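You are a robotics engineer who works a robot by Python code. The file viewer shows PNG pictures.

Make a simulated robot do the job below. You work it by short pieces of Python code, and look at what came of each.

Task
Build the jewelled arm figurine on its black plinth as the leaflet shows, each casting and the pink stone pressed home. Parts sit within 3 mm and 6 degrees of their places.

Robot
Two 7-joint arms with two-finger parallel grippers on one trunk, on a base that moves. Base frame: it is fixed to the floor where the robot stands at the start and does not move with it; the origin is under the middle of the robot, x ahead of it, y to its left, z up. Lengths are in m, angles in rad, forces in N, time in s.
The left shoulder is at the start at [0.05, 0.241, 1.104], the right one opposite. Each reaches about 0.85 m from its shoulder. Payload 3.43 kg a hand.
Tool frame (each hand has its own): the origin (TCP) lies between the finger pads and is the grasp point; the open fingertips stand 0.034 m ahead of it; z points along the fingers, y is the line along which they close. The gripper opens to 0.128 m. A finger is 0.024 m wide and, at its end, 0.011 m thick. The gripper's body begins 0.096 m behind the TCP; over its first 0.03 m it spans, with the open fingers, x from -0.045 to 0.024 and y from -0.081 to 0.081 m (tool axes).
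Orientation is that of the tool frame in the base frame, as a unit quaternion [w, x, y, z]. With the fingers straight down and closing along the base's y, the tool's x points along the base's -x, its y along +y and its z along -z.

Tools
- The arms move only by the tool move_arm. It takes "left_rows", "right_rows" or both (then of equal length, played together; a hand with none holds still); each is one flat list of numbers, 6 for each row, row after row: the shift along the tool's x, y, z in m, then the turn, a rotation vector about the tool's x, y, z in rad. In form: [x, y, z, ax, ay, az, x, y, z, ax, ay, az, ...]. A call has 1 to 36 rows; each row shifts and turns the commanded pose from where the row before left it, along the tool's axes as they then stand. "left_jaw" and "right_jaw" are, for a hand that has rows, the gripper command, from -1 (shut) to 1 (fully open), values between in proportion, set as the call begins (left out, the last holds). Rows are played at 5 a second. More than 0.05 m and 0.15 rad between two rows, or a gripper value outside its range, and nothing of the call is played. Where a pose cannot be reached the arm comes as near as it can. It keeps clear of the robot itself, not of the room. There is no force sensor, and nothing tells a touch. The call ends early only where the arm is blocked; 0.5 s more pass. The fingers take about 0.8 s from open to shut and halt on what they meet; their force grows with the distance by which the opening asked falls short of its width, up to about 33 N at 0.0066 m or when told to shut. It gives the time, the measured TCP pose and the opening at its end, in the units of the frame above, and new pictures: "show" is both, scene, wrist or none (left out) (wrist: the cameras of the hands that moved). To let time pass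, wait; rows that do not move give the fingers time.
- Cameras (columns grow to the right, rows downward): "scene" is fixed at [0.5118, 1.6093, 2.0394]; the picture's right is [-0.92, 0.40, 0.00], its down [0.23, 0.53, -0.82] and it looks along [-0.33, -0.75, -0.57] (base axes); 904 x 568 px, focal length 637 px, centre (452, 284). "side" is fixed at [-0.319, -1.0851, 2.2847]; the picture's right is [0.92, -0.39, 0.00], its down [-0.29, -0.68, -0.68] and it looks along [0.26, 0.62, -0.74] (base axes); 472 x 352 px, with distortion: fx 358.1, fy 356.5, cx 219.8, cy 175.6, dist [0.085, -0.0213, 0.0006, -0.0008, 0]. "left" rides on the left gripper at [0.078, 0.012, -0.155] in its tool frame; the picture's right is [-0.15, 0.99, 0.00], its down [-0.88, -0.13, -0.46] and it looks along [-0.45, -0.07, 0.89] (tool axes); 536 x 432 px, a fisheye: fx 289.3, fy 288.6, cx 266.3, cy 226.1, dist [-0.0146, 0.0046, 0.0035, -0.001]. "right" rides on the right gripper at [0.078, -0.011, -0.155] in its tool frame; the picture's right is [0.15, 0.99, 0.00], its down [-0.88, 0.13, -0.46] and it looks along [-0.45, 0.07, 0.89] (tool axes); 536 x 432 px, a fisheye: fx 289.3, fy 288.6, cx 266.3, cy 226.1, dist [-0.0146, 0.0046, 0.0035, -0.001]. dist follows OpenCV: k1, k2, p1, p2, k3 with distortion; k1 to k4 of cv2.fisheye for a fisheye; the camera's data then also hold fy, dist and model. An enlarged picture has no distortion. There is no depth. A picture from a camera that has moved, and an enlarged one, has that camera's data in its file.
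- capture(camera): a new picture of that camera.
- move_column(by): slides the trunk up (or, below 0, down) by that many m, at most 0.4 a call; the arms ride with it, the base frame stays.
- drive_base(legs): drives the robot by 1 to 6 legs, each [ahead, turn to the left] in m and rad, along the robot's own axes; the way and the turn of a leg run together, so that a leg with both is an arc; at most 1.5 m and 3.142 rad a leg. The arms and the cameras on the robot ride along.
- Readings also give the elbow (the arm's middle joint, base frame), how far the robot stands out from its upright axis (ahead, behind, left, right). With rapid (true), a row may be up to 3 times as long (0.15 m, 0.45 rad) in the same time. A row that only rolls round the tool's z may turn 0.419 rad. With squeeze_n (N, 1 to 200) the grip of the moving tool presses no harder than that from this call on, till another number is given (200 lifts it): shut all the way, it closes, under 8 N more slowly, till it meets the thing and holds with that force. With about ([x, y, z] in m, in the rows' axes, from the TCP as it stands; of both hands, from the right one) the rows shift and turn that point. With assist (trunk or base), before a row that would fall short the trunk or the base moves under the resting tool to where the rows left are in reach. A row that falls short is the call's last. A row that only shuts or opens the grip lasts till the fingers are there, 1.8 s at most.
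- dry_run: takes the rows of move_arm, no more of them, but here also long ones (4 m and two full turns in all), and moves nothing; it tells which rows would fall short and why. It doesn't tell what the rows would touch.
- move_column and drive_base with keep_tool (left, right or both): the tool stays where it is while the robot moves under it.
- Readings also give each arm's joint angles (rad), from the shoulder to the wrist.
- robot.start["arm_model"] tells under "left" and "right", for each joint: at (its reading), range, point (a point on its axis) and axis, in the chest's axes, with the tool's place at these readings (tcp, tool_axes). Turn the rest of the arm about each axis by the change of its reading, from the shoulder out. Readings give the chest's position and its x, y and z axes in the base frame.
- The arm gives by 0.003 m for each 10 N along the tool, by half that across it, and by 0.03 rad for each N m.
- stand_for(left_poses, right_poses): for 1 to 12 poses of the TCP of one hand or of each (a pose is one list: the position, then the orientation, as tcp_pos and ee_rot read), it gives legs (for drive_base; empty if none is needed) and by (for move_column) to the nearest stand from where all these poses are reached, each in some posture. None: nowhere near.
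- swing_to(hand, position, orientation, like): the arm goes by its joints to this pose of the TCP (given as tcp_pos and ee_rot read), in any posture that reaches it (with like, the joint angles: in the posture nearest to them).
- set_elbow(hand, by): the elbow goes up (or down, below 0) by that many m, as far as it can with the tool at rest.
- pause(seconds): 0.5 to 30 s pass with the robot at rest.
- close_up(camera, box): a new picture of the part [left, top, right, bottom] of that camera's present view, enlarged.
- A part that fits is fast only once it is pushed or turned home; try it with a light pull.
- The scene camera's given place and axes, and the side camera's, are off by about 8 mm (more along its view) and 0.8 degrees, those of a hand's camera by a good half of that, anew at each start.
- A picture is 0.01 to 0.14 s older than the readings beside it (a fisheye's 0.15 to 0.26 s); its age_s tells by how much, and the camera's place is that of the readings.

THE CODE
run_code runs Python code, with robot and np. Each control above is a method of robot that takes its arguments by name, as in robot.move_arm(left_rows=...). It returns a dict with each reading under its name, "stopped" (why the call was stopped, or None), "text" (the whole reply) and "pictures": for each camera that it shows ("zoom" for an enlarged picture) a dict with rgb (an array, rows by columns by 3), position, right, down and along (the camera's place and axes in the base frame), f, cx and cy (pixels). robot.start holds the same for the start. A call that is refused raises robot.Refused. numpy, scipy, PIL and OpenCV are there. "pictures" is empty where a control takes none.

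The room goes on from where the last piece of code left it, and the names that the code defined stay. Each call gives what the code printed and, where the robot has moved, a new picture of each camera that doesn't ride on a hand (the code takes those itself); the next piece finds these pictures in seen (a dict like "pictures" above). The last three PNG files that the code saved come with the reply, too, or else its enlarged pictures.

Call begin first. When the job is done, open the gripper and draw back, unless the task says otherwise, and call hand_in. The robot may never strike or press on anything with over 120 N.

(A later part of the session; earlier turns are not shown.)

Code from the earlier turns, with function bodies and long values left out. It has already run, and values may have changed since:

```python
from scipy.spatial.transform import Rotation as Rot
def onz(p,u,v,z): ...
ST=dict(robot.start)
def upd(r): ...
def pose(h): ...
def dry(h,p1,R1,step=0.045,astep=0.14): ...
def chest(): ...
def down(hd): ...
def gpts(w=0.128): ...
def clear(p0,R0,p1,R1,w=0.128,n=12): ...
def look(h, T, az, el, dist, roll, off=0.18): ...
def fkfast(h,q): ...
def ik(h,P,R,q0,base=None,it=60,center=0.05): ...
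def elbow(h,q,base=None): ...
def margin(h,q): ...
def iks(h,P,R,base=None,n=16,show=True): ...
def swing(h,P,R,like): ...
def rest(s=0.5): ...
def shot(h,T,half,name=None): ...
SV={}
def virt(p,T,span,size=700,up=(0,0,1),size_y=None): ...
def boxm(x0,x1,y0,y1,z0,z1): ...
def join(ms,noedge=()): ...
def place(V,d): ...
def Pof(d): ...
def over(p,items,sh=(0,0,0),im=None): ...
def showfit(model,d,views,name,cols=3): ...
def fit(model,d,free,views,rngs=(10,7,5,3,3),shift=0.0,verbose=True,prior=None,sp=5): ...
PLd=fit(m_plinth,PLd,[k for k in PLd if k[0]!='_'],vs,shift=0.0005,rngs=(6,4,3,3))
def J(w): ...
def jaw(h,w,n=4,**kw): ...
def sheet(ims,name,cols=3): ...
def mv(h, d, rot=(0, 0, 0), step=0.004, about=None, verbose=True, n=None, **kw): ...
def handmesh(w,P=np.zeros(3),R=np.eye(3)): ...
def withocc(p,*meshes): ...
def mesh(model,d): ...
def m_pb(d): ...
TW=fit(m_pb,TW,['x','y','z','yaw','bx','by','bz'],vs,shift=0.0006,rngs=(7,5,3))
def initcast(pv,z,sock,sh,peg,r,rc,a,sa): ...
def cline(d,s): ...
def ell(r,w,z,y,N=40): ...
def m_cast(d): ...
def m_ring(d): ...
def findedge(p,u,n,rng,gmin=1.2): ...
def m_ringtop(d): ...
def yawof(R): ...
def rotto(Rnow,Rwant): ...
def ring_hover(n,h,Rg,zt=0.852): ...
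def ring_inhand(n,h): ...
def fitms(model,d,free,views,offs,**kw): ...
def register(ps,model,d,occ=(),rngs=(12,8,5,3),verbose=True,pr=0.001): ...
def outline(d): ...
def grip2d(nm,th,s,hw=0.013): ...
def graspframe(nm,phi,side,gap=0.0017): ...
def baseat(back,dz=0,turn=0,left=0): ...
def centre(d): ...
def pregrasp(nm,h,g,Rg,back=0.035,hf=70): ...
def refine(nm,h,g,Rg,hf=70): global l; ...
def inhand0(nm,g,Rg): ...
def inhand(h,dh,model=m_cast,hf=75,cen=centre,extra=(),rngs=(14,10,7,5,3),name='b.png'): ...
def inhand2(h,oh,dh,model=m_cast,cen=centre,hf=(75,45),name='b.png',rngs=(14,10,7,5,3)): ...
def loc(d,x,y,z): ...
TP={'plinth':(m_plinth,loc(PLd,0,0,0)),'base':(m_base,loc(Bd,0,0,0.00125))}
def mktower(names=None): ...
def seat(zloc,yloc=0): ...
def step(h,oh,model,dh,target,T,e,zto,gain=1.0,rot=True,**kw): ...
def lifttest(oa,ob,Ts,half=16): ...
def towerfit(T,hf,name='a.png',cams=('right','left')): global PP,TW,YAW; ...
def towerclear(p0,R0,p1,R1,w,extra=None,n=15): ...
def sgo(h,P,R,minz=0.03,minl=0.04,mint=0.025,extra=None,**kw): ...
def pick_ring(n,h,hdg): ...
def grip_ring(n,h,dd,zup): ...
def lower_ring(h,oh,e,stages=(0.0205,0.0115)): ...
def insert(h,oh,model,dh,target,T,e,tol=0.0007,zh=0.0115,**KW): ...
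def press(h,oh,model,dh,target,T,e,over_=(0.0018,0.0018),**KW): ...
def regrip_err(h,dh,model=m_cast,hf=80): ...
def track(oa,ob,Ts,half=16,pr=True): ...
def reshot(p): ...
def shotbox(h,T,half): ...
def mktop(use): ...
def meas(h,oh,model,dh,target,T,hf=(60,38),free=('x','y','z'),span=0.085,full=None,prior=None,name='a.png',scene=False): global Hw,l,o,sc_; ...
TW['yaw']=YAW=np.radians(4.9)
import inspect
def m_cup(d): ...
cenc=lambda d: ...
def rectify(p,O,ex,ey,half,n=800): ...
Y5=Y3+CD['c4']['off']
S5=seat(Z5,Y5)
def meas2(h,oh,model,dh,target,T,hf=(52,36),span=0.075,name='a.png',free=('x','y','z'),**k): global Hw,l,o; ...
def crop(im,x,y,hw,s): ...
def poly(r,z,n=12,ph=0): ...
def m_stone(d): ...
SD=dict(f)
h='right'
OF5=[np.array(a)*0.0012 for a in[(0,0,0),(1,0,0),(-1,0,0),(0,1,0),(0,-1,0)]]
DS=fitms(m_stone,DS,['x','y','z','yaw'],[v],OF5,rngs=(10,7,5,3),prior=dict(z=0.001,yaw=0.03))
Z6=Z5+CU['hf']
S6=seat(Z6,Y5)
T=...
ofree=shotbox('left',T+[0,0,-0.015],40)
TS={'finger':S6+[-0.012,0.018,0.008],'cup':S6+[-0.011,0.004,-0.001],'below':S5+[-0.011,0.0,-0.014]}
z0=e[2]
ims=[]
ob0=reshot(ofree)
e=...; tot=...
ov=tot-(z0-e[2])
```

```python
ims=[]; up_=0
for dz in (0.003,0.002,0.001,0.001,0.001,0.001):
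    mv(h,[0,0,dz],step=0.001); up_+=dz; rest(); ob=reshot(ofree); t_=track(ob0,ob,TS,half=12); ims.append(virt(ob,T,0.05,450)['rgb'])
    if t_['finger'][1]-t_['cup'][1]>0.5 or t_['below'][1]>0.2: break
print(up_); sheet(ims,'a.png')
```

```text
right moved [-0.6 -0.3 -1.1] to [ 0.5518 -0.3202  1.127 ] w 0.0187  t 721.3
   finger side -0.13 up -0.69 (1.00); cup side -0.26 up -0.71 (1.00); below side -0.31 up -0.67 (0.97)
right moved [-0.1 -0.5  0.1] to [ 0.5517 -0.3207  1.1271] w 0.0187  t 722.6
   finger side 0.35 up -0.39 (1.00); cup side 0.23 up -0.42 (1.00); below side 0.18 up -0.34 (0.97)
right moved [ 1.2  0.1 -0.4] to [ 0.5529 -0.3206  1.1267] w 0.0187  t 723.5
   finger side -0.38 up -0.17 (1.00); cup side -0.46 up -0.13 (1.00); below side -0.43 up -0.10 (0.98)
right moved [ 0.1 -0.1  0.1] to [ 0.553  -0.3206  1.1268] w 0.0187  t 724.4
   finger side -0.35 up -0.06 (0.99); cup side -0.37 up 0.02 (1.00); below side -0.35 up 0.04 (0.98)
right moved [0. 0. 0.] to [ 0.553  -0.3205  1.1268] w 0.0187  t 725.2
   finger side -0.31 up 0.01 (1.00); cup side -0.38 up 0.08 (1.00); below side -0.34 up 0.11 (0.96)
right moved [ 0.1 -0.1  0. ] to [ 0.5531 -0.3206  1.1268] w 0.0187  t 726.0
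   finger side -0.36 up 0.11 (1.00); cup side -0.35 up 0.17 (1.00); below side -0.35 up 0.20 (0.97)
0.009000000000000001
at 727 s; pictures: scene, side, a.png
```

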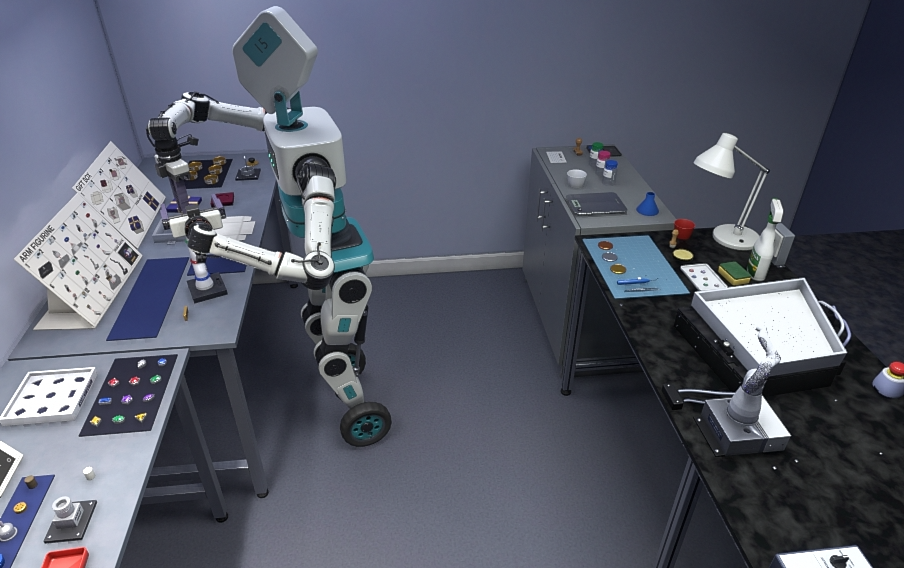

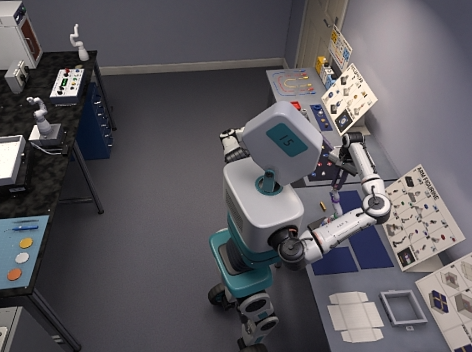

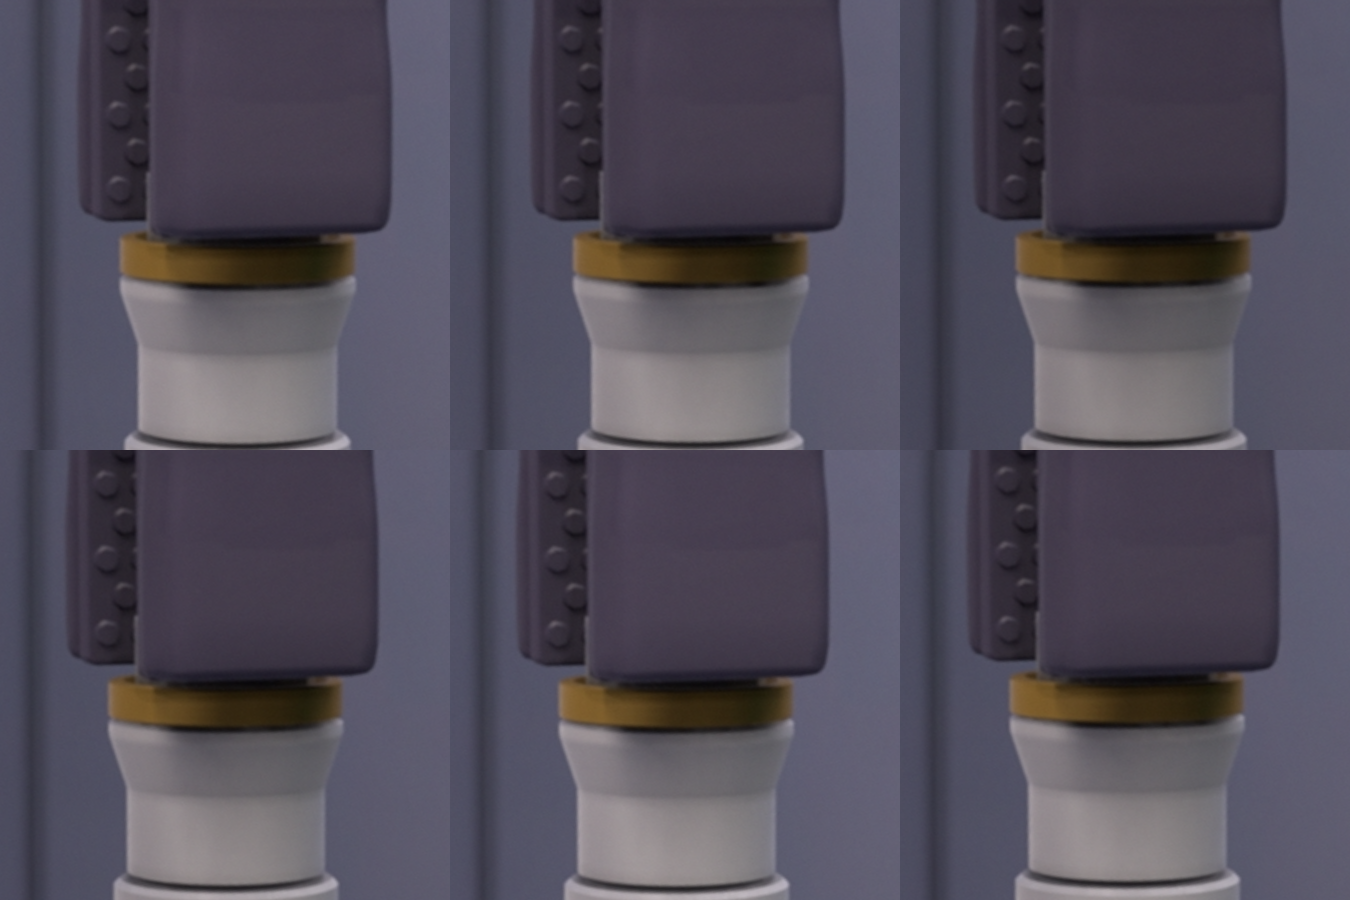

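```python
mv(h,[0,0,-0.008],step=0.001); rest(); track(ob0,reshot(ofree),TS,half=12)
mv(h,[0,0,0.005],step=0.001); rest(); track(ob0,reshot(ofree),TS,half=12)
jaw(h,0.042,n=6)
mv(h,[0,0,0.012],step=0.003); mv(h,[0,0,0.03],step=0.008); rest()
TP['stone']=(m_stone,loc(dict(SD,ne=[]),0,Y5,Z6)); TOWER=mktower(); TOP=mktop(['c4','cup'])
vs=towerfit(np.array([0.552,-0.325,1.07]),(55,45))
l=shot('right',S6,40); o=shot('left',S6,30)
l,=register([l],TOP,TW,[]); o,=register([o],TOP,TW,[])
d=dict(SD,ne=[]); d.update(x=S6[0],y=S6[1],z=S6[2],yaw=YAW); tm=mesh(TOP,TW)
f=fitms(m_stone,d,['x','y','z','rx','ry','yaw'],[withocc(l,tm),withocc(o,tm)],OF5,rngs=(8,5,3,3),prior=dict(rx=0.05,ry=0.05,yaw=0.1))
print((Pof(f)-S6)*1000,np.degrees([f['rx'],f['ry'],f['yaw']-YAW]),f['_score'])
sheet([l['rgb'],virt(o,S6,0.055,536)['rgb']],'b.png')
```

```text
right moved [-2.1  0.5 -0.9] to [ 0.5511 -0.32    1.1259] w 0.0187  t 728.6
   finger side -0.26 up -0.56 (1.00); cup side -0.36 up -0.52 (1.00); below side -0.45 up -0.53 (0.95)
right moved [ 0.4 -0.4  0.2] to [ 0.5515 -0.3204  1.1261] w 0.0187  t 730.3
   finger side -0.09 up -0.35 (1.00); cup side -0.21 up -0.40 (1.00); below side -0.21 up -0.34 (0.96)
jaw right 0.0423 None 732.6
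right moved [ 0.8 -1.  12.9] to [ 0.5524 -0.3213  1.139 ] w 0.0423  t 733.9
right moved [-0.2 -0.3 29.4] to [ 0.5522 -0.3216  1.1684] w 0.0423  t 735.1
fit n 1695 / 1730 med 0.65 px sc 0.62 x=553.29(0.42) y=-342.38(0.45) z=799.57(0.18) yaw=4.54(0.07)deg
  shifts [[0.2, -0.02, -0.97], [-0.2, 0.02, -1.06]]
  reg right [ 0.32  0.04 -1.65] sc 0.67
  reg left [-0.14 -2.9  -1.15] sc 0.48
[-0.1758  0.7149  0.159 ] [ 1.03   -0.0471  1.2144] 0.5309665152896218
at 736 s; pictures: scene, side, a.png, b.png
```

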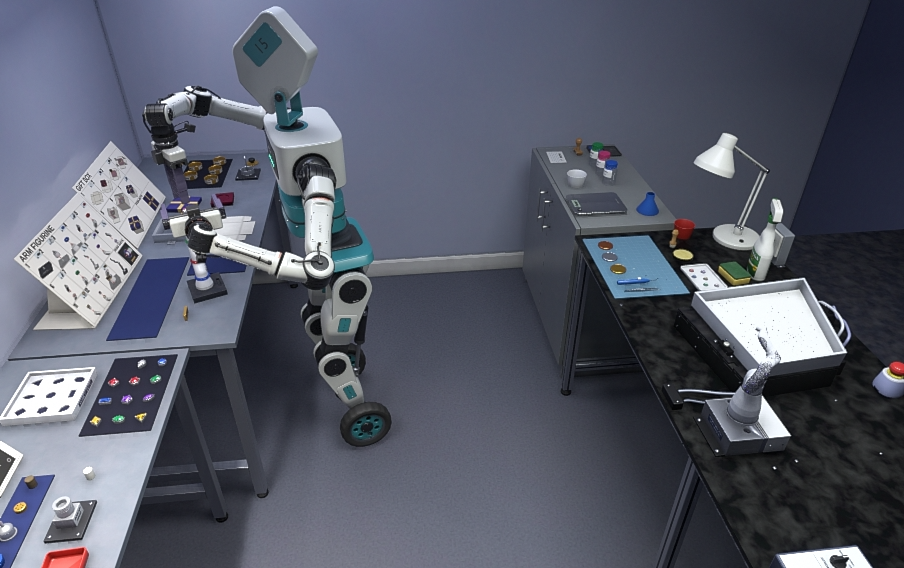

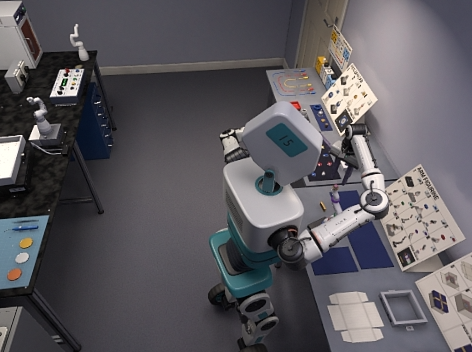

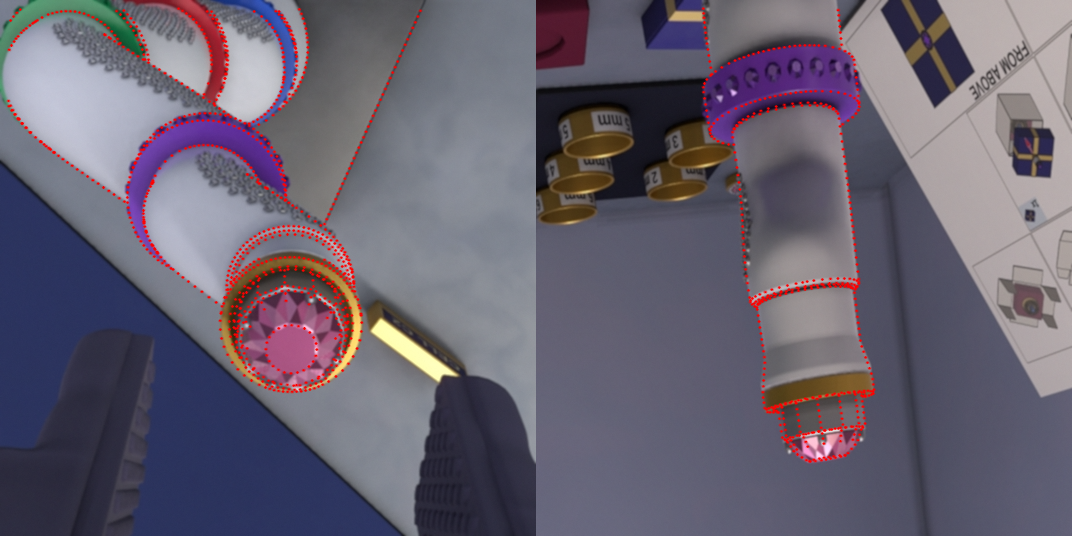

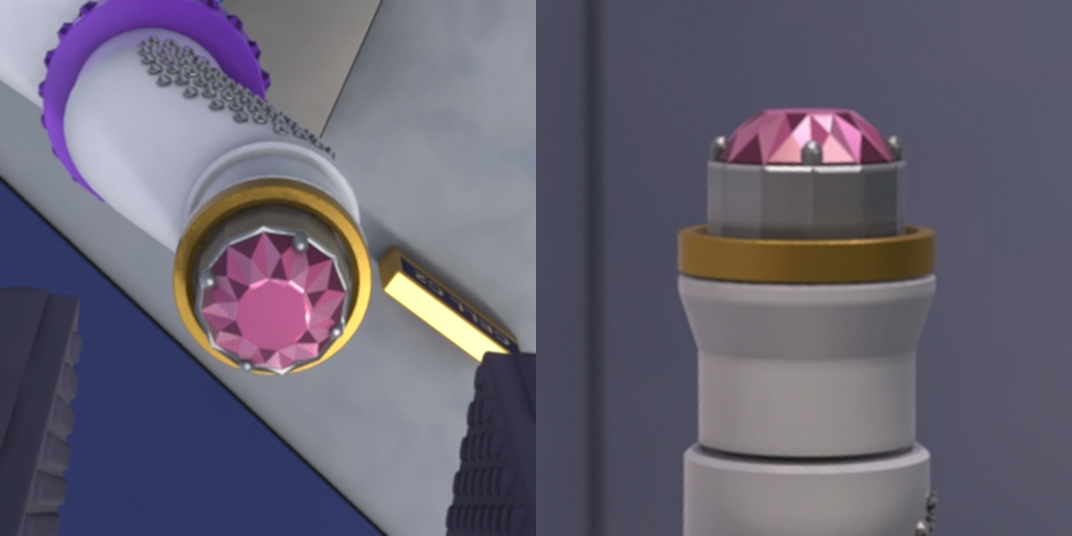

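```python
pn=shot('right',[0.612,-0.22,0.795],40)
ok=sgo('right',[0.55,-0.42,1.17],pose('right')[1],step=0.02); rest()
pn2=shot('right',[0.612,-0.22,0.795],40)
ok=ok and sgo('right',[0.52,-0.56,1.10],down(np.radians(60)),step=0.025)
print(PLd); print(TP['base'][1])
ps=shot('scene',[0.612,-0.22,0.795],25); pd=shot('side',[0.612,-0.22,0.795],16)
sheet([pn['rgb'],pn2['rgb'],SV['np0']['rgb'],ps['rgb'][:,184:720]],'a.png',2)
```

```text
right at [ 0.5508 -0.4211  1.1708] err mm [ 0.8 -1.1  0.8] ang deg 0.11 w 0.0423 t 737.1
right at [ 0.5205 -0.5602  1.1031] err mm [ 0.5 -0.2  3.1] ang deg 0.55 w 0.0423 t 739.5
{'x': np.float64(0.5544301182932149), 'y': np.float64(-0.3385774948399632), 'z': np.float64(0.8004246612455627), 'yaw': np.float64(0.08064099537167353), 'xf': np.float64(-0.05982480752572027), 'xb': np.float64(0.05021249107745822), 'hw': np.float64(0.05968578923019153), 'H': np.float64(0.01969899295525959), 'a': np.float64(0.007700363748491565), 'c': np.float64(0.006827484812772702), 'ph': np.float64(0.009655194032492263), 'ch': np.float64(0.0009305898815869556), 's0': np.float64(-0.05115883274328802), 's1': np.float64(-0.04104672706467343), 'sw': np.float64(0.02614657747266165), '_sh': array([[-0.0002,  0.    , -0.0001],
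       [-0.0002,  0.    , -0.0001],
       [ 0.0002, -0.    ,  0.0001]]), '_score': 0.780986716044701}
{'x': 0, 'y': 0, 'z': 0.00125, 'yaw': 0, 'r0': np.float64(0.028078154542199234), 'h1': np.float64(0.008828198756416657), 'r1': np.float64(0.02102108388594529), 'h2': np.float64(0.03267108924522575), 'rc': np.float64(0.012910398328834727), 'h3': np.float64(0.04169525210417302), 'cc': 0.001, 'a': np.float64(0.007002131405824512), 'c': np.float64(0.006333176316531477), 'h4': np.float64(0.050719870441879214), 'ch': 0.001, '_score': 0.645597628936838, 'rx': 0, 'ry': 0}
at 740 s; pictures: scene, side, a.png
```

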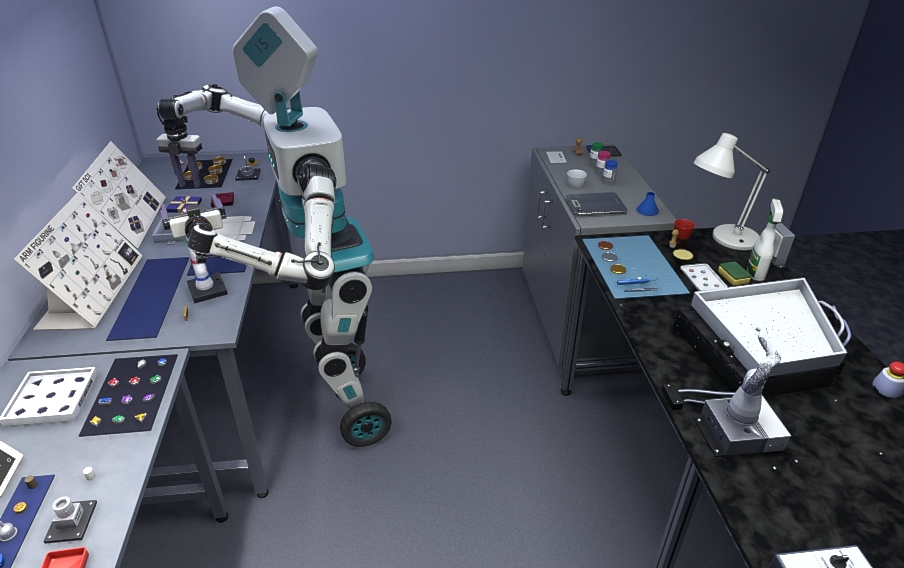

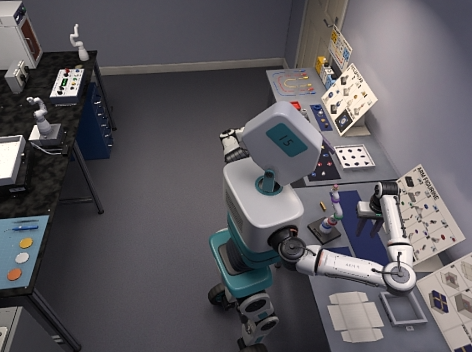

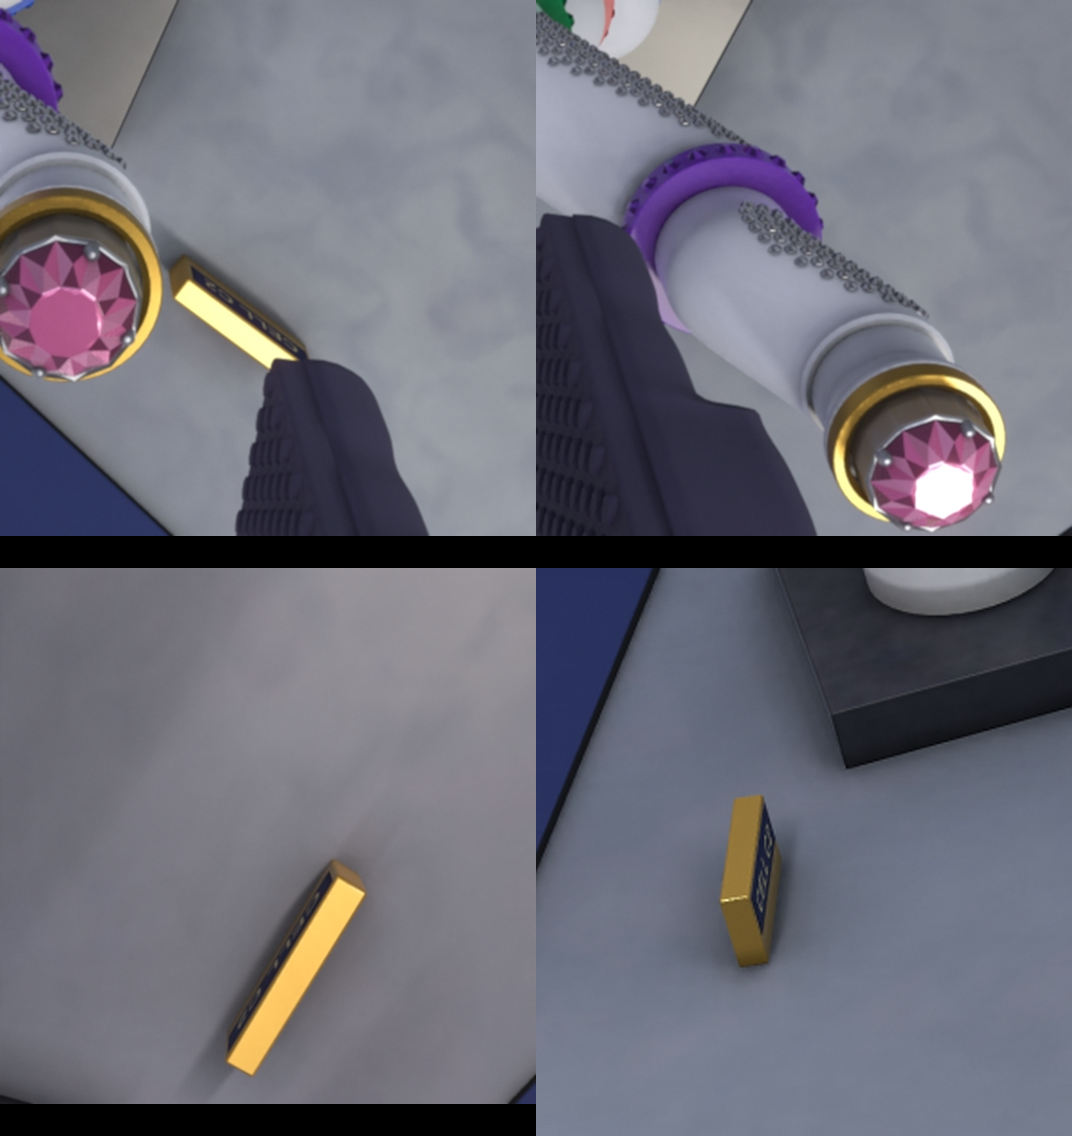

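```python
def m_plate(d): return join([boxm(-d['t']/2,d['t']/2,-d['L']/2,d['L']/2,0,d['H'])])
c4_=np.array([onz(SV['np0'],u,v,0.802) for u,v in [(363,325),(345,311),(228,490),(251,507)]]); c=c4_.mean(0); dl=(c4_[0]+c4_[1]-c4_[2]-c4_[3])/2; print(c,dl,np.linalg.norm(dl))
yaw=np.arctan2(-dl[0],dl[1]); yaw=(yaw+np.pi/2)%np.pi-np.pi/2
ND=dict(x=c[0],y=c[1],z=0.780,rx=0,ry=0,yaw=yaw,t=0.007,L=0.05,H=0.022)
vs=[SV['np0'],withocc(pn,handmesh(0.043,pn['P'],pn['R'])),ps]
f=fit(m_plate,ND,['x','y','yaw'],vs,rngs=(20,14,10,7),shift=0.002)
f=fit(m_plate,f,['x','y','yaw','t','L','H'],vs,rngs=(10,7,5,3),shift=0.002)
showfit(m_plate,f,vs,'a.png',2); ND=dict(f); ND.pop('_sh')
```

```text
[ 0.6279 -0.2174  0.802 ] [0.0089 0.0484 0.    ] 0.04921822297753717
fit n 364 / 364 med 0.94 px sc 0.52 x=627.86(1.14) y=-217.32(1.29) yaw=-9.41(0.13)deg
  shifts [[0.07, -0.8, -2.21], [0.43, 1.02, -0.02], [-0.51, -0.2, 1.14]]
fit n 336 / 353 med 0.28 px sc 0.72 x=628.33(1.14) y=-218.33(1.29) yaw=-9.43(0.14)deg t=7.26(0.09) L=50.14(0.35) H=17.11(0.44)
  shifts [[-0.18, -0.34, 0.25], [0.9, 2.93, 1.04], [-0.64, -2.75, 3.84]]
at 740 s; pictures: a.png
```

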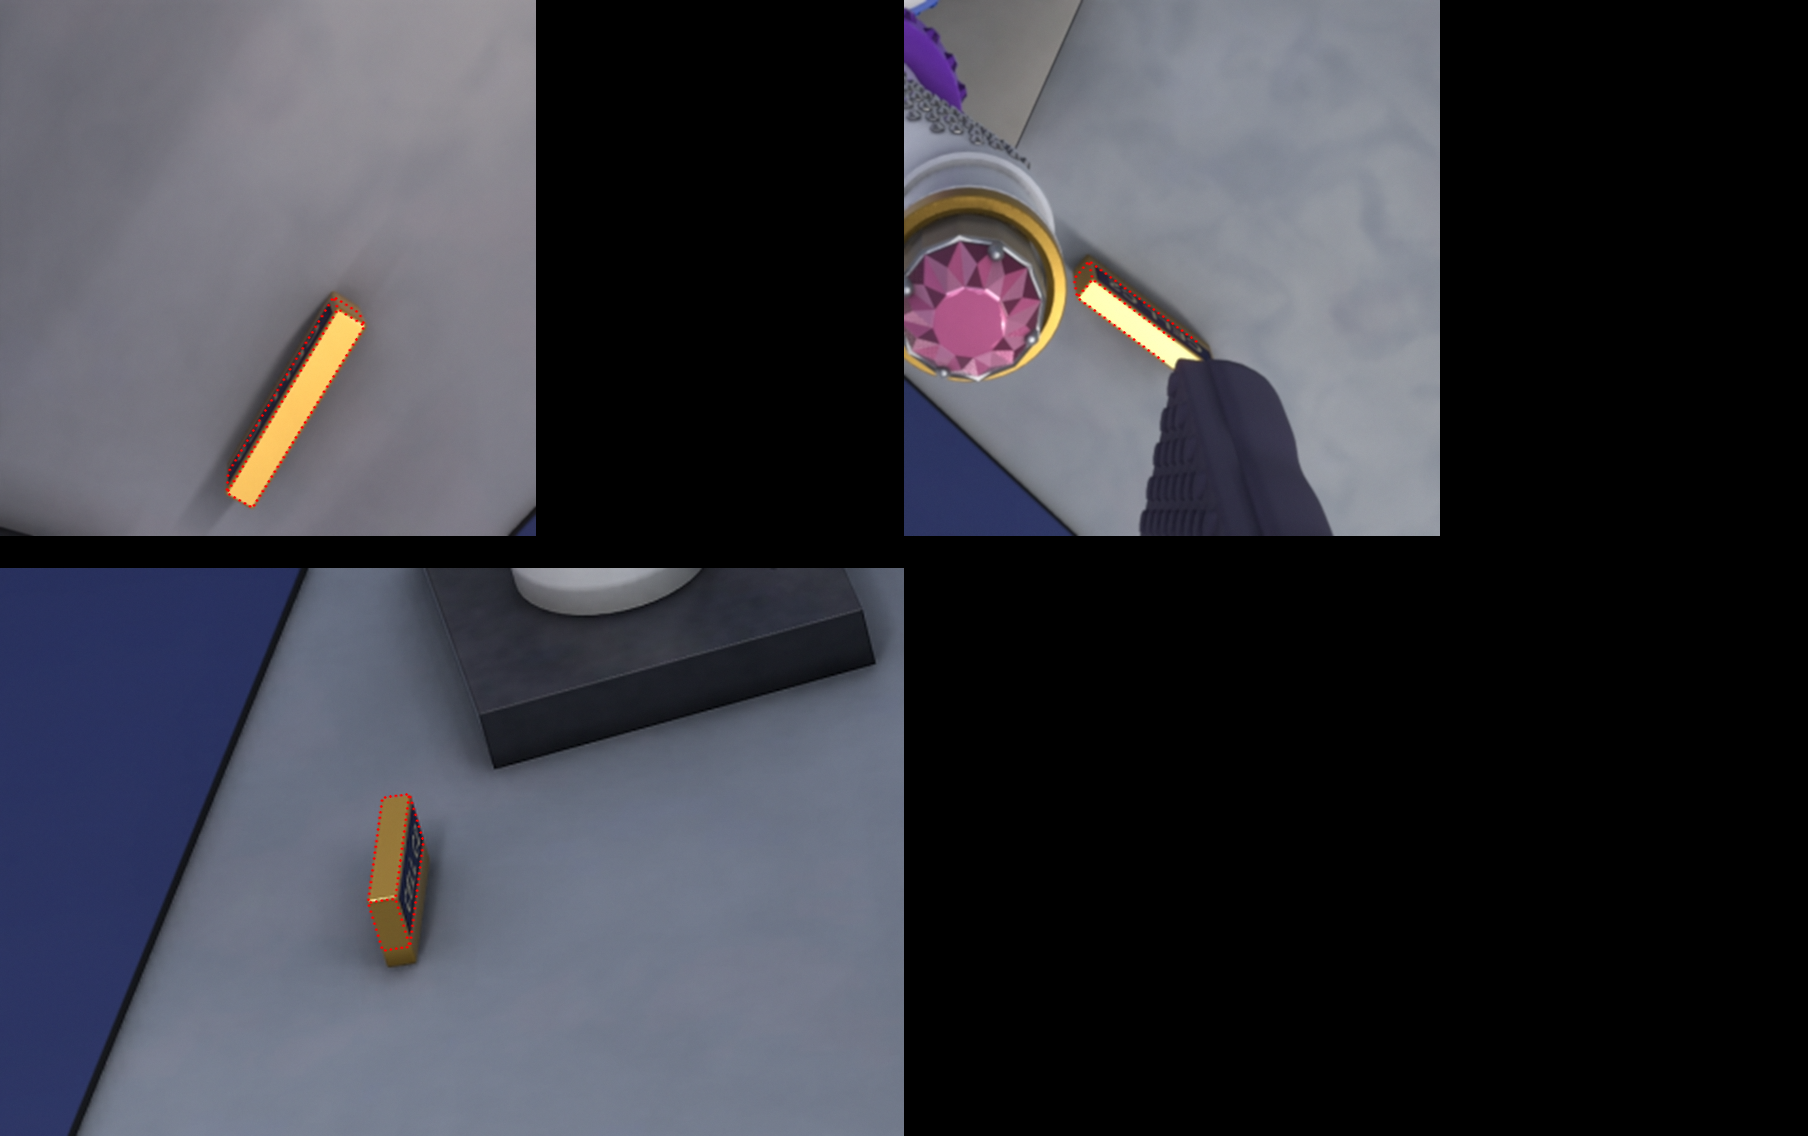

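```python
ND.update(H=0.022,x=0.628,y=-0.2175,t=0.007,L=0.05)
SL=lambda z=0: place(np.array([[(PLd['s0']+PLd['s1'])/2,0,z]]),TW)[0]
def tilted(hd,t): return down(hd)@Rot.from_rotvec([0,-np.radians(t),0]).as_matrix()
for t in (22,30,38):
    R1=tilted(ND['yaw'],t); R2=tilted(YAW,t)
    P1=Pof(ND)+[0,0,0.013]-R1[:,2]*0.034; P2=SL(0.007)-R2[:,2]*0.034
    print('tilt',t,'clear',towerclear(P1+[0,0,0.06],R1,P1,R1,0.075),towerclear(P2+[0,0,0.03],R2,P2,R2,0.07))
    G=gpts(0.07); G=G[G[:,2]<-0.09]@R2.T+P2; V=place(TOWER(TW)[0],TW); print('  body',min(np.linalg.norm(V-g,axis=1).min() for g in G))
    if t==30:
        for back in (0,0.1):
            b=baseat(back,0.0); print(' back',back); iks('left',P1,R1,b,n=6); print(); iks('left',P2,R2,b,n=6)
            Pr,Rr=look('right',SL(0.008),YAW*57.3+90,-25,0.29,0,off=0); print('  obs',Pr,clear(Pr,Rr,Pr,Rr,0.04),towerclear(Pr,Rr,Pr,Rr,0.04)); iks('right',Pr,Rr,b,n=8)
print(ST['left_joint angles'],ST['right_joint angles'])
```

```text
tilt 22 clear 0.019 0.011
  body 0.03466545420063398
tilt 30 clear 0.018 0.01
  body 0.05372641100063421
 back 0
    [ 1.32  0.81 -1.54  2.08 -2.29  1.32 -1.92] m 0.44 elbow [0.4  0.09 1.05]
    [ 0.41  0.2  -0.38  2.07  0.21 -1.86  0.37] m 0.14 elbow [ 0.31 -0.06  0.83]

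    [ 1.76  0.15 -1.94  2.15 -2.05  1.48 -0.93] m 0.36 elbow [ 0.48 -0.1   1.15]
    [ 0.08 -0.38 -0.74  2.15  2.46  1.99 -2.71] m 0.02 elbow [ 0.2  -0.24  0.82]
    [ 0.08 -0.38 -0.74  2.15 -0.68 -1.99  0.43] m 0.02 elbow [ 0.2  -0.24  0.82]
  obs [ 0.5034 -0.436   0.9355] (np.float64(0.119), np.float64(0.252)) 0.015
    [ 1.49  1.05 -1.69  1.93 -0.56  0.8   1.77] m 0.59 elbow [ 0.31 -0.86  1.09]
    [ 0.81  0.92 -0.83  1.93 -1.03  1.09  2.12] m 0.59 elbow [ 0.29 -0.84  0.98]
 back 0.1
    [ 1.43  0.65 -1.62  1.66 -2.14  1.14 -2.12] m 0.73 elbow [0.33 0.05 1.07]
    [ 0.64  0.15 -0.38  1.66  0.25 -1.69  0.29] m 0.32 elbow [ 0.27 -0.08  0.87]

    [ 1.66  0.23 -1.86  1.86 -2.09  1.4  -1.29] m 0.60 elbow [ 0.38 -0.07  1.12]
    [ 0.39 -0.33 -0.56  1.86  2.72  1.93 -2.63] m 0.07 elbow [ 0.19 -0.22  0.84]
  obs [ 0.5034 -0.436   0.9355] (np.float64(0.119), np.float64(0.252)) 0.015
    [ 1.48  0.8  -1.65  1.47 -0.47  1.01  1.67] m 0.91 elbow [ 0.27 -0.81  1.08]
    [ 1.04  0.71 -0.95  1.47 -0.97  1.24  1.96] m 0.77 elbow [ 0.26 -0.79  0.99]
    [ 1.99  0.58 -2.51  1.47 -2.79 -0.98 -2.02] m 0.06 elbow [ 0.29 -0.76  1.2 ]
tilt 38 clear 0.017 0.01
  body 0.07290383681896927
[0.386, 1.08, -0.131, 1.89, 2.513, -1.185, -1.101] [1.808, 0.796, -1.468, 1.897, 1.819, -1.778, 0.051]
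at 740 s; pictures: none, as the robot has not moved
```

```python
r=upd(robot.drive_base(legs=[[-0.10,0]])); print(r['stopped'],ST['robot x, y, heading'],pose('right')[0],pose('left')[0])
R1=tilted(ND['yaw'],30); P1=Pof(ND)+[0,0,0.013]-R1[:,2]*0.034
Pw=np.array([0.47,-0.12,1.02])
print(dry('left',Pw,R1), towerclear(*pose('left'),Pw,R1,0.128), clear(*pose('left'),Pw,R1))
```

```text
None [0.0099, -0.3453, -0.042] [ 0.4205 -0.555   1.1034] [ 0.4324 -0.1682  1.1802]
every row is in reach 0.132 (np.float64(0.202), np.float64(0.481))
at 741 s; pictures: scene, side
```

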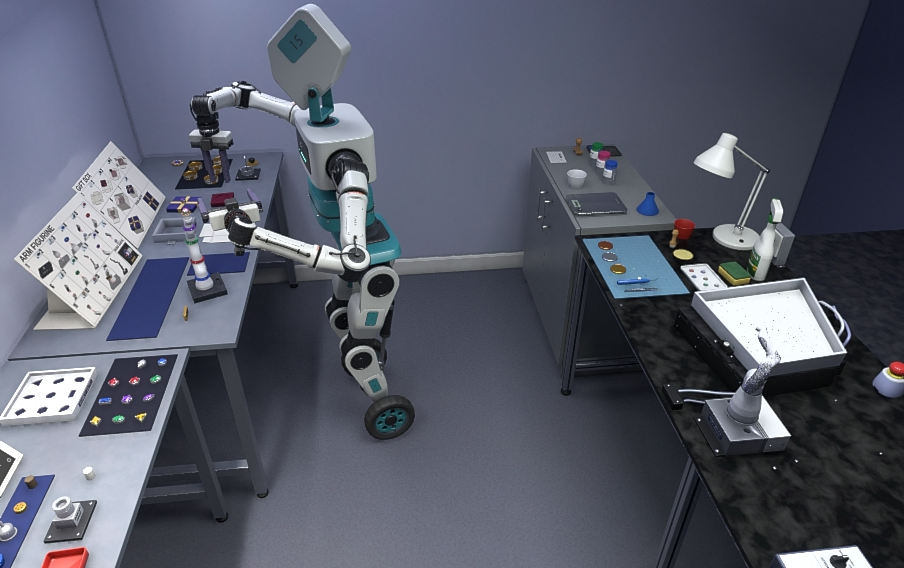

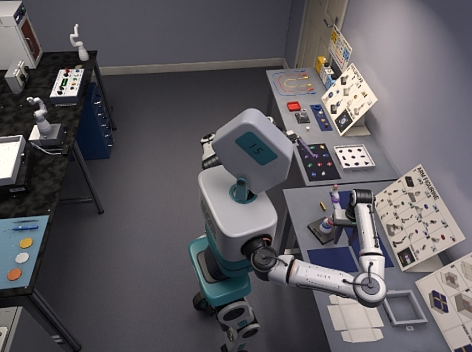

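```python
ok=sgo('left',Pw,R1,step=0.025,jaw=J(0.074)); print(ST['left_joint angles'],ST['left_elbow'])
ok=ok and sgo('left',P1+[-0.02,0.01,0.075],R1,step=0.015); rest(); print(ST['left_joint angles'],ST['left_elbow'])
Pr,Rr=look('right',SL(0.006),np.degrees(YAW)+88,-20,0.34,0,off=0); print(Pr)
print(dry('right',Pr,Rr),towerclear(*pose('right'),Pr,Rr,0.04),clear(*pose('right'),Pr,Rr,0.04))
l=shot('left',Pof(ND)+[0,0,0.011],60); v=withocc(l,handmesh(ST['left_width'],l['P'],l['R']))
f=fitms(m_plate,ND,['x','y','yaw'],[v],[o_*2 for o_ in OF5],rngs=(14,10,7,5)); f=fit(m_plate,f,['x','y','yaw','t','L','H'],[v],rngs=(7,5,3),prior=dict(t=0.0005))
sheet([l['rgb'],over(l,[(m_plate,f)])],'a.png')
```

```text
left at [ 0.4686 -0.1207  1.022 ] err mm [-1.4 -0.7  2. ] ang deg 0.15 w 0.0739 t 745.0
[-0.658, 2.206, 0.555, 2.325, 1.246, -0.855, 1.271] [0.2144, 0.1291, 1.3581]
NOT GOING 0.079 0.3 0.041 left hand would fall short: row 4, 5 (row 4: joint 1, 2 at its end (1 is at the shoulder); short by 0.004 m and 0.0 rad; another posture of the arm reaches the last pose; with assist the robot looks for a place from which the rows are in reach)
[-0.658, 2.206, 0.555, 2.325, 1.246, -0.855, 1.269] [0.2144, 0.1291, 1.3581]
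[ 0.5029 -0.4935  0.9424]
every row is in reach 0.059 (np.float64(0.112), np.float64(0.235))
fit n 111 / 111 med 0.28 px sc 0.85 x=628.28(0.28) y=-216.80(0.19) yaw=-9.36(0.53)deg t=7.61(0.27) L=49.56(0.33) H=23.74(0.33)
at 746 s; pictures: scene, side, a.png
```

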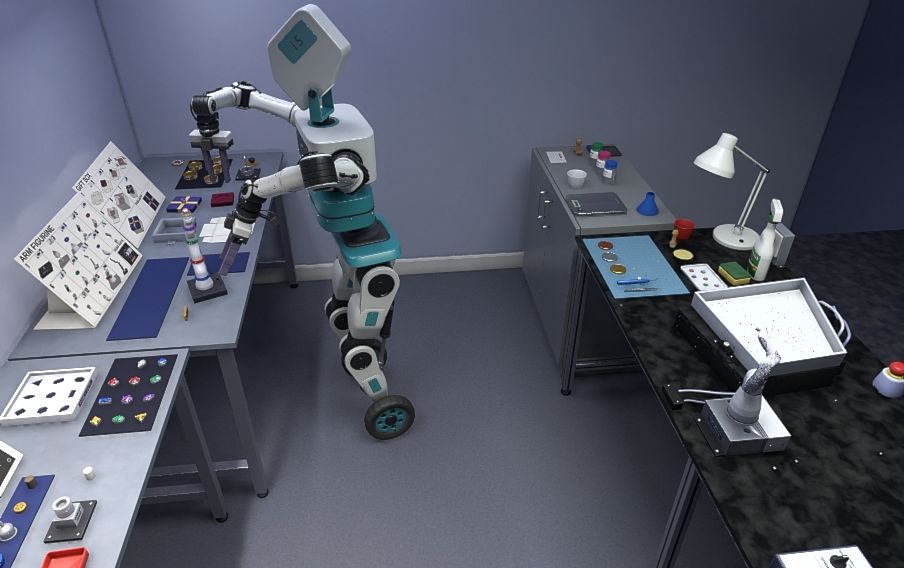

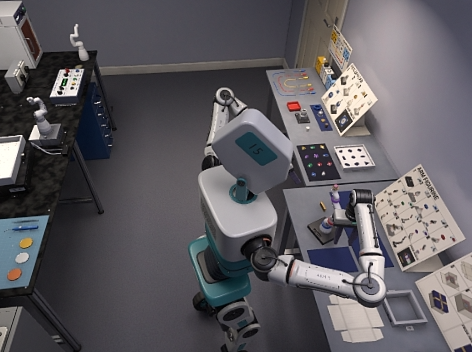

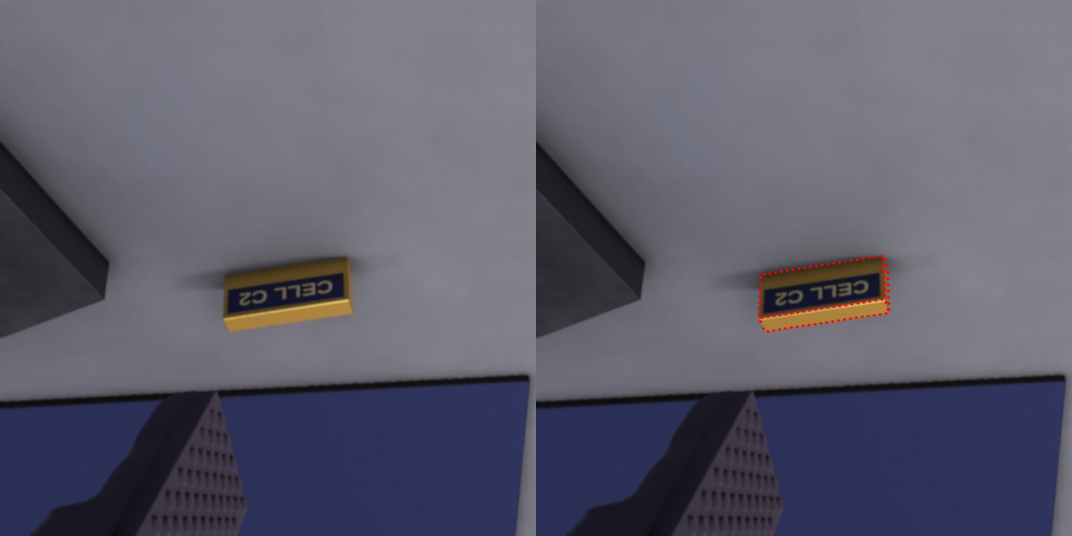

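```python
ND=dict(f); ND.pop('_sh')
r=upd(robot.set_elbow(hand='left',by=-0.2)); print(r['stopped'],ST['left_joint angles'],ST['left_elbow'],pose('left')[0])
R1=tilted(ND['yaw'],30); P1=Pof(ND)+[0,0,0.014]-R1[:,2]*0.034
print(dry('left',P1+[-0.02,0.01,0.075],R1))
ok=sgo('right',Pr+[-0.03,-0.02,0],Rr,step=0.02); ok=ok and sgo('right',Pr,Rr,step=0.01); print(ST['right_joint angles'],ST['right_elbow'])
```

```text
None [-1.115, 1.991, 1.091, 2.325, 1.18, -1.148, 1.145] [0.2161, 0.1676, 1.2735] [ 0.4686 -0.1203  1.0218]
left hand would fall short: row 4, 5 (row 4: joint 1, 2 at its end (1 is at the shoulder); short by 0.003 m and 0.0 rad; another posture of the arm reaches the last pose; with assist the robot looks for a place from which the rows are in reach)
right at [ 0.4736 -0.5151  0.9408] err mm [ 0.7355 -1.5568 -1.5698] ang deg 0.22 w 0.0423 t 750.3
right at [ 0.5039 -0.4925  0.944 ] err mm [1.0355 1.0432 1.6302] ang deg 0.34 w 0.0423 t 751.6
[0.963, 0.801, -1.197, 1.267, 2.47, -1.19, -1.651] [0.2344, -0.8057, 1.0905]
at 752 s; pictures: scene, side
```

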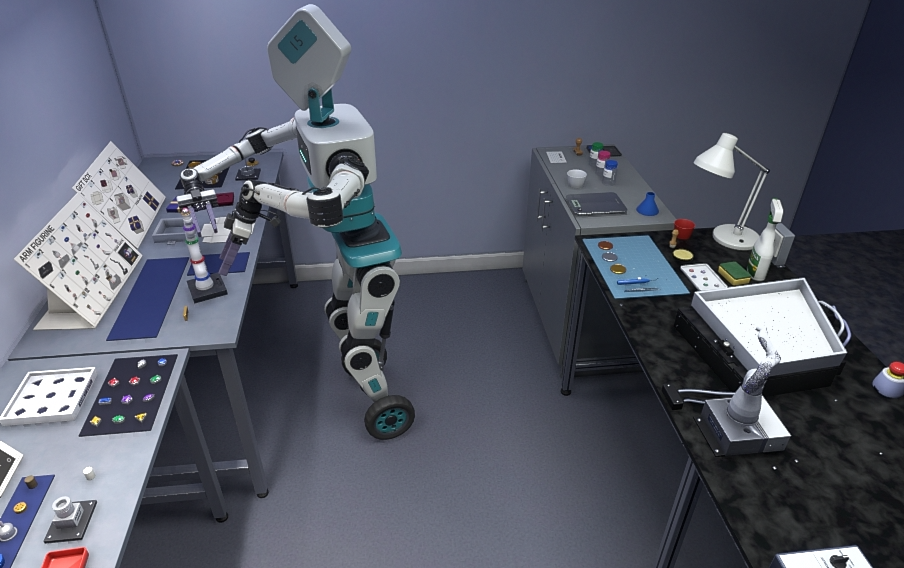

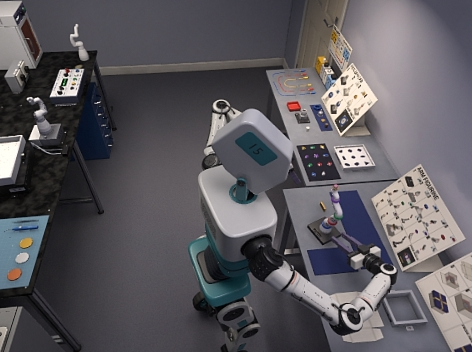

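```python
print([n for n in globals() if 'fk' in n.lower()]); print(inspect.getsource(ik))
Pw=np.array([0.47,0.03,1.04]); ok=sgo('left',Pw,R1,step=0.025); q0=np.array(ST['left_joint angles']); print(q0)
sol=[]
for g_ in ([1.6,1.1,-1.6,2.2,1.1,-1.1,1.1],[1.0,1.1,-1.0,2.2,1.1,-1.1,1.1],[0.5,1.2,-0.5,2.2,1.1,-1.1,1.1]):
    q,e_,ea=ik('left',Pw,R1,np.array(g_)); print(q.round(2),e_,ea,margin('left',q),elbow('left',q)); sol.append(q)
```

```text
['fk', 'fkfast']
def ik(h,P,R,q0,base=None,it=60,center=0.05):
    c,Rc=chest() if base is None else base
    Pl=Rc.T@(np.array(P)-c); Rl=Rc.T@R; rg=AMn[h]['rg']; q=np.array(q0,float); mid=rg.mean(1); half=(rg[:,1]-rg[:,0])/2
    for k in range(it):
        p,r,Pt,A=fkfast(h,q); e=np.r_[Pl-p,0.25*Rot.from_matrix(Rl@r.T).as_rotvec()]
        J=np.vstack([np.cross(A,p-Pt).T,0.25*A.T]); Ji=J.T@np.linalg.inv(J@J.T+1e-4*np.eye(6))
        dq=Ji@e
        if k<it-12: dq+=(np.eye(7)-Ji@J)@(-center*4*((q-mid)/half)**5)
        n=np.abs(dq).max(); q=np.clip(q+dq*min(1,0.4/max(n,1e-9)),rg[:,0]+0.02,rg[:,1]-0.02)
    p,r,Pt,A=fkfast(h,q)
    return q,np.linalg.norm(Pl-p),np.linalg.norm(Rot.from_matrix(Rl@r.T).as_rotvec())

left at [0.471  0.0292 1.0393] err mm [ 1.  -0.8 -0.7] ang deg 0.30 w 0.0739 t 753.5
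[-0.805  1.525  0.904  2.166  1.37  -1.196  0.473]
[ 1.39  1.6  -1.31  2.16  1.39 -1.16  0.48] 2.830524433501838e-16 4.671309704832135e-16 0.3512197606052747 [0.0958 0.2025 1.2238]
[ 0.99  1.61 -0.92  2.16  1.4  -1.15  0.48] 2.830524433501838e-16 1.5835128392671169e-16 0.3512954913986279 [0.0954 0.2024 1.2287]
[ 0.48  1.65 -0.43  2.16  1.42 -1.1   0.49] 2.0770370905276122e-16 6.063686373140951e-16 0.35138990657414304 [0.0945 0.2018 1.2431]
at 753 s; pictures: scene, side
```

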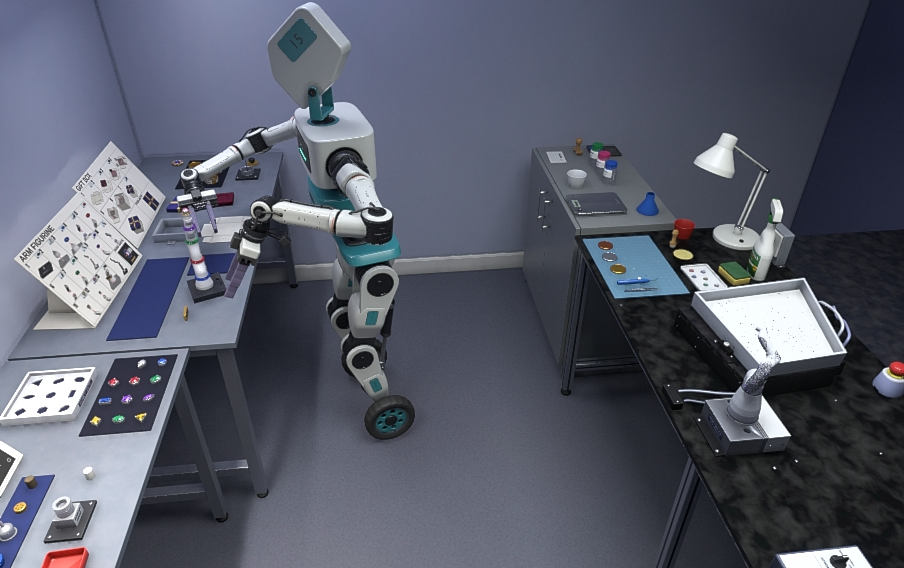

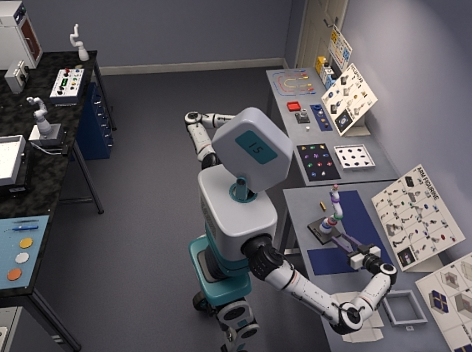

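```python
Pw2=np.array([0.50,-0.02,1.02]); q,e_,ea=ik('left',Pw2,R1,np.array([1.5,1.3,-1.5,2.1,1.3,-1.15,0.7])); print(q.round(2))
c_,Rc_=chest(); path=np.array([c_+Rc_@fkfast('left',q0+(q-q0)*s)[0] for s in np.linspace(0,1,11)]); print(path.min(0),path.max(0))
if path[:,1].min()>-0.1 and path[:,2].min()>0.93:
    swing('left',Pw2,R1,q)
    ok=sgo('left',P1+[-0.02,0.01,0.075],R1,step=0.015); rest(); print(ST['left_joint angles'],ST['left_elbow'])
    l=shot('left',Pof(ND)+[0,0,0.011],60); v=withocc(l,handmesh(ST['left_width'],l['P'],l['R']))
    f=fitms(m_plate,ND,['x','y','yaw'],[v],[o_*2 for o_ in OF5],rngs=(14,10,7,5)); f=fit(m_plate,f,['x','y','yaw','t','L','H'],[v],rngs=(7,5,3),prior=dict(t=0.0005))
    sheet([l['rgb'],over(l,[(m_plate,f)])],'a.png')
```

```text
[ 1.33  1.41 -1.3   2.14  1.25 -1.19  0.65]
[ 0.469  -0.02    1.0167] [0.5    0.0295 1.0386]
swing None [ 0.5008 -0.0209  1.0198] [1.237, 1.401, -1.187, 2.142, 1.241, -1.22, 0.654] [0.1554, 0.1929, 1.2012] 757.9
left at [ 0.5904 -0.2036  0.8976] err mm [-1.1031  0.4328 -0.8449] ang deg 0.39 w 0.0739 t 761.4
[1.175, 0.7, -1.398, 1.74, 0.829, -1.225, 0.986] [0.3122, 0.0673, 1.1199]
fit n 164 / 164 med 0.18 px sc 0.91 x=627.38(0.12) y=-217.35(0.09) yaw=-9.43(0.23)deg t=7.62(0.13) L=49.60(0.17) H=24.13(0.16)
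at 762 s; pictures: scene, side, a.png
```

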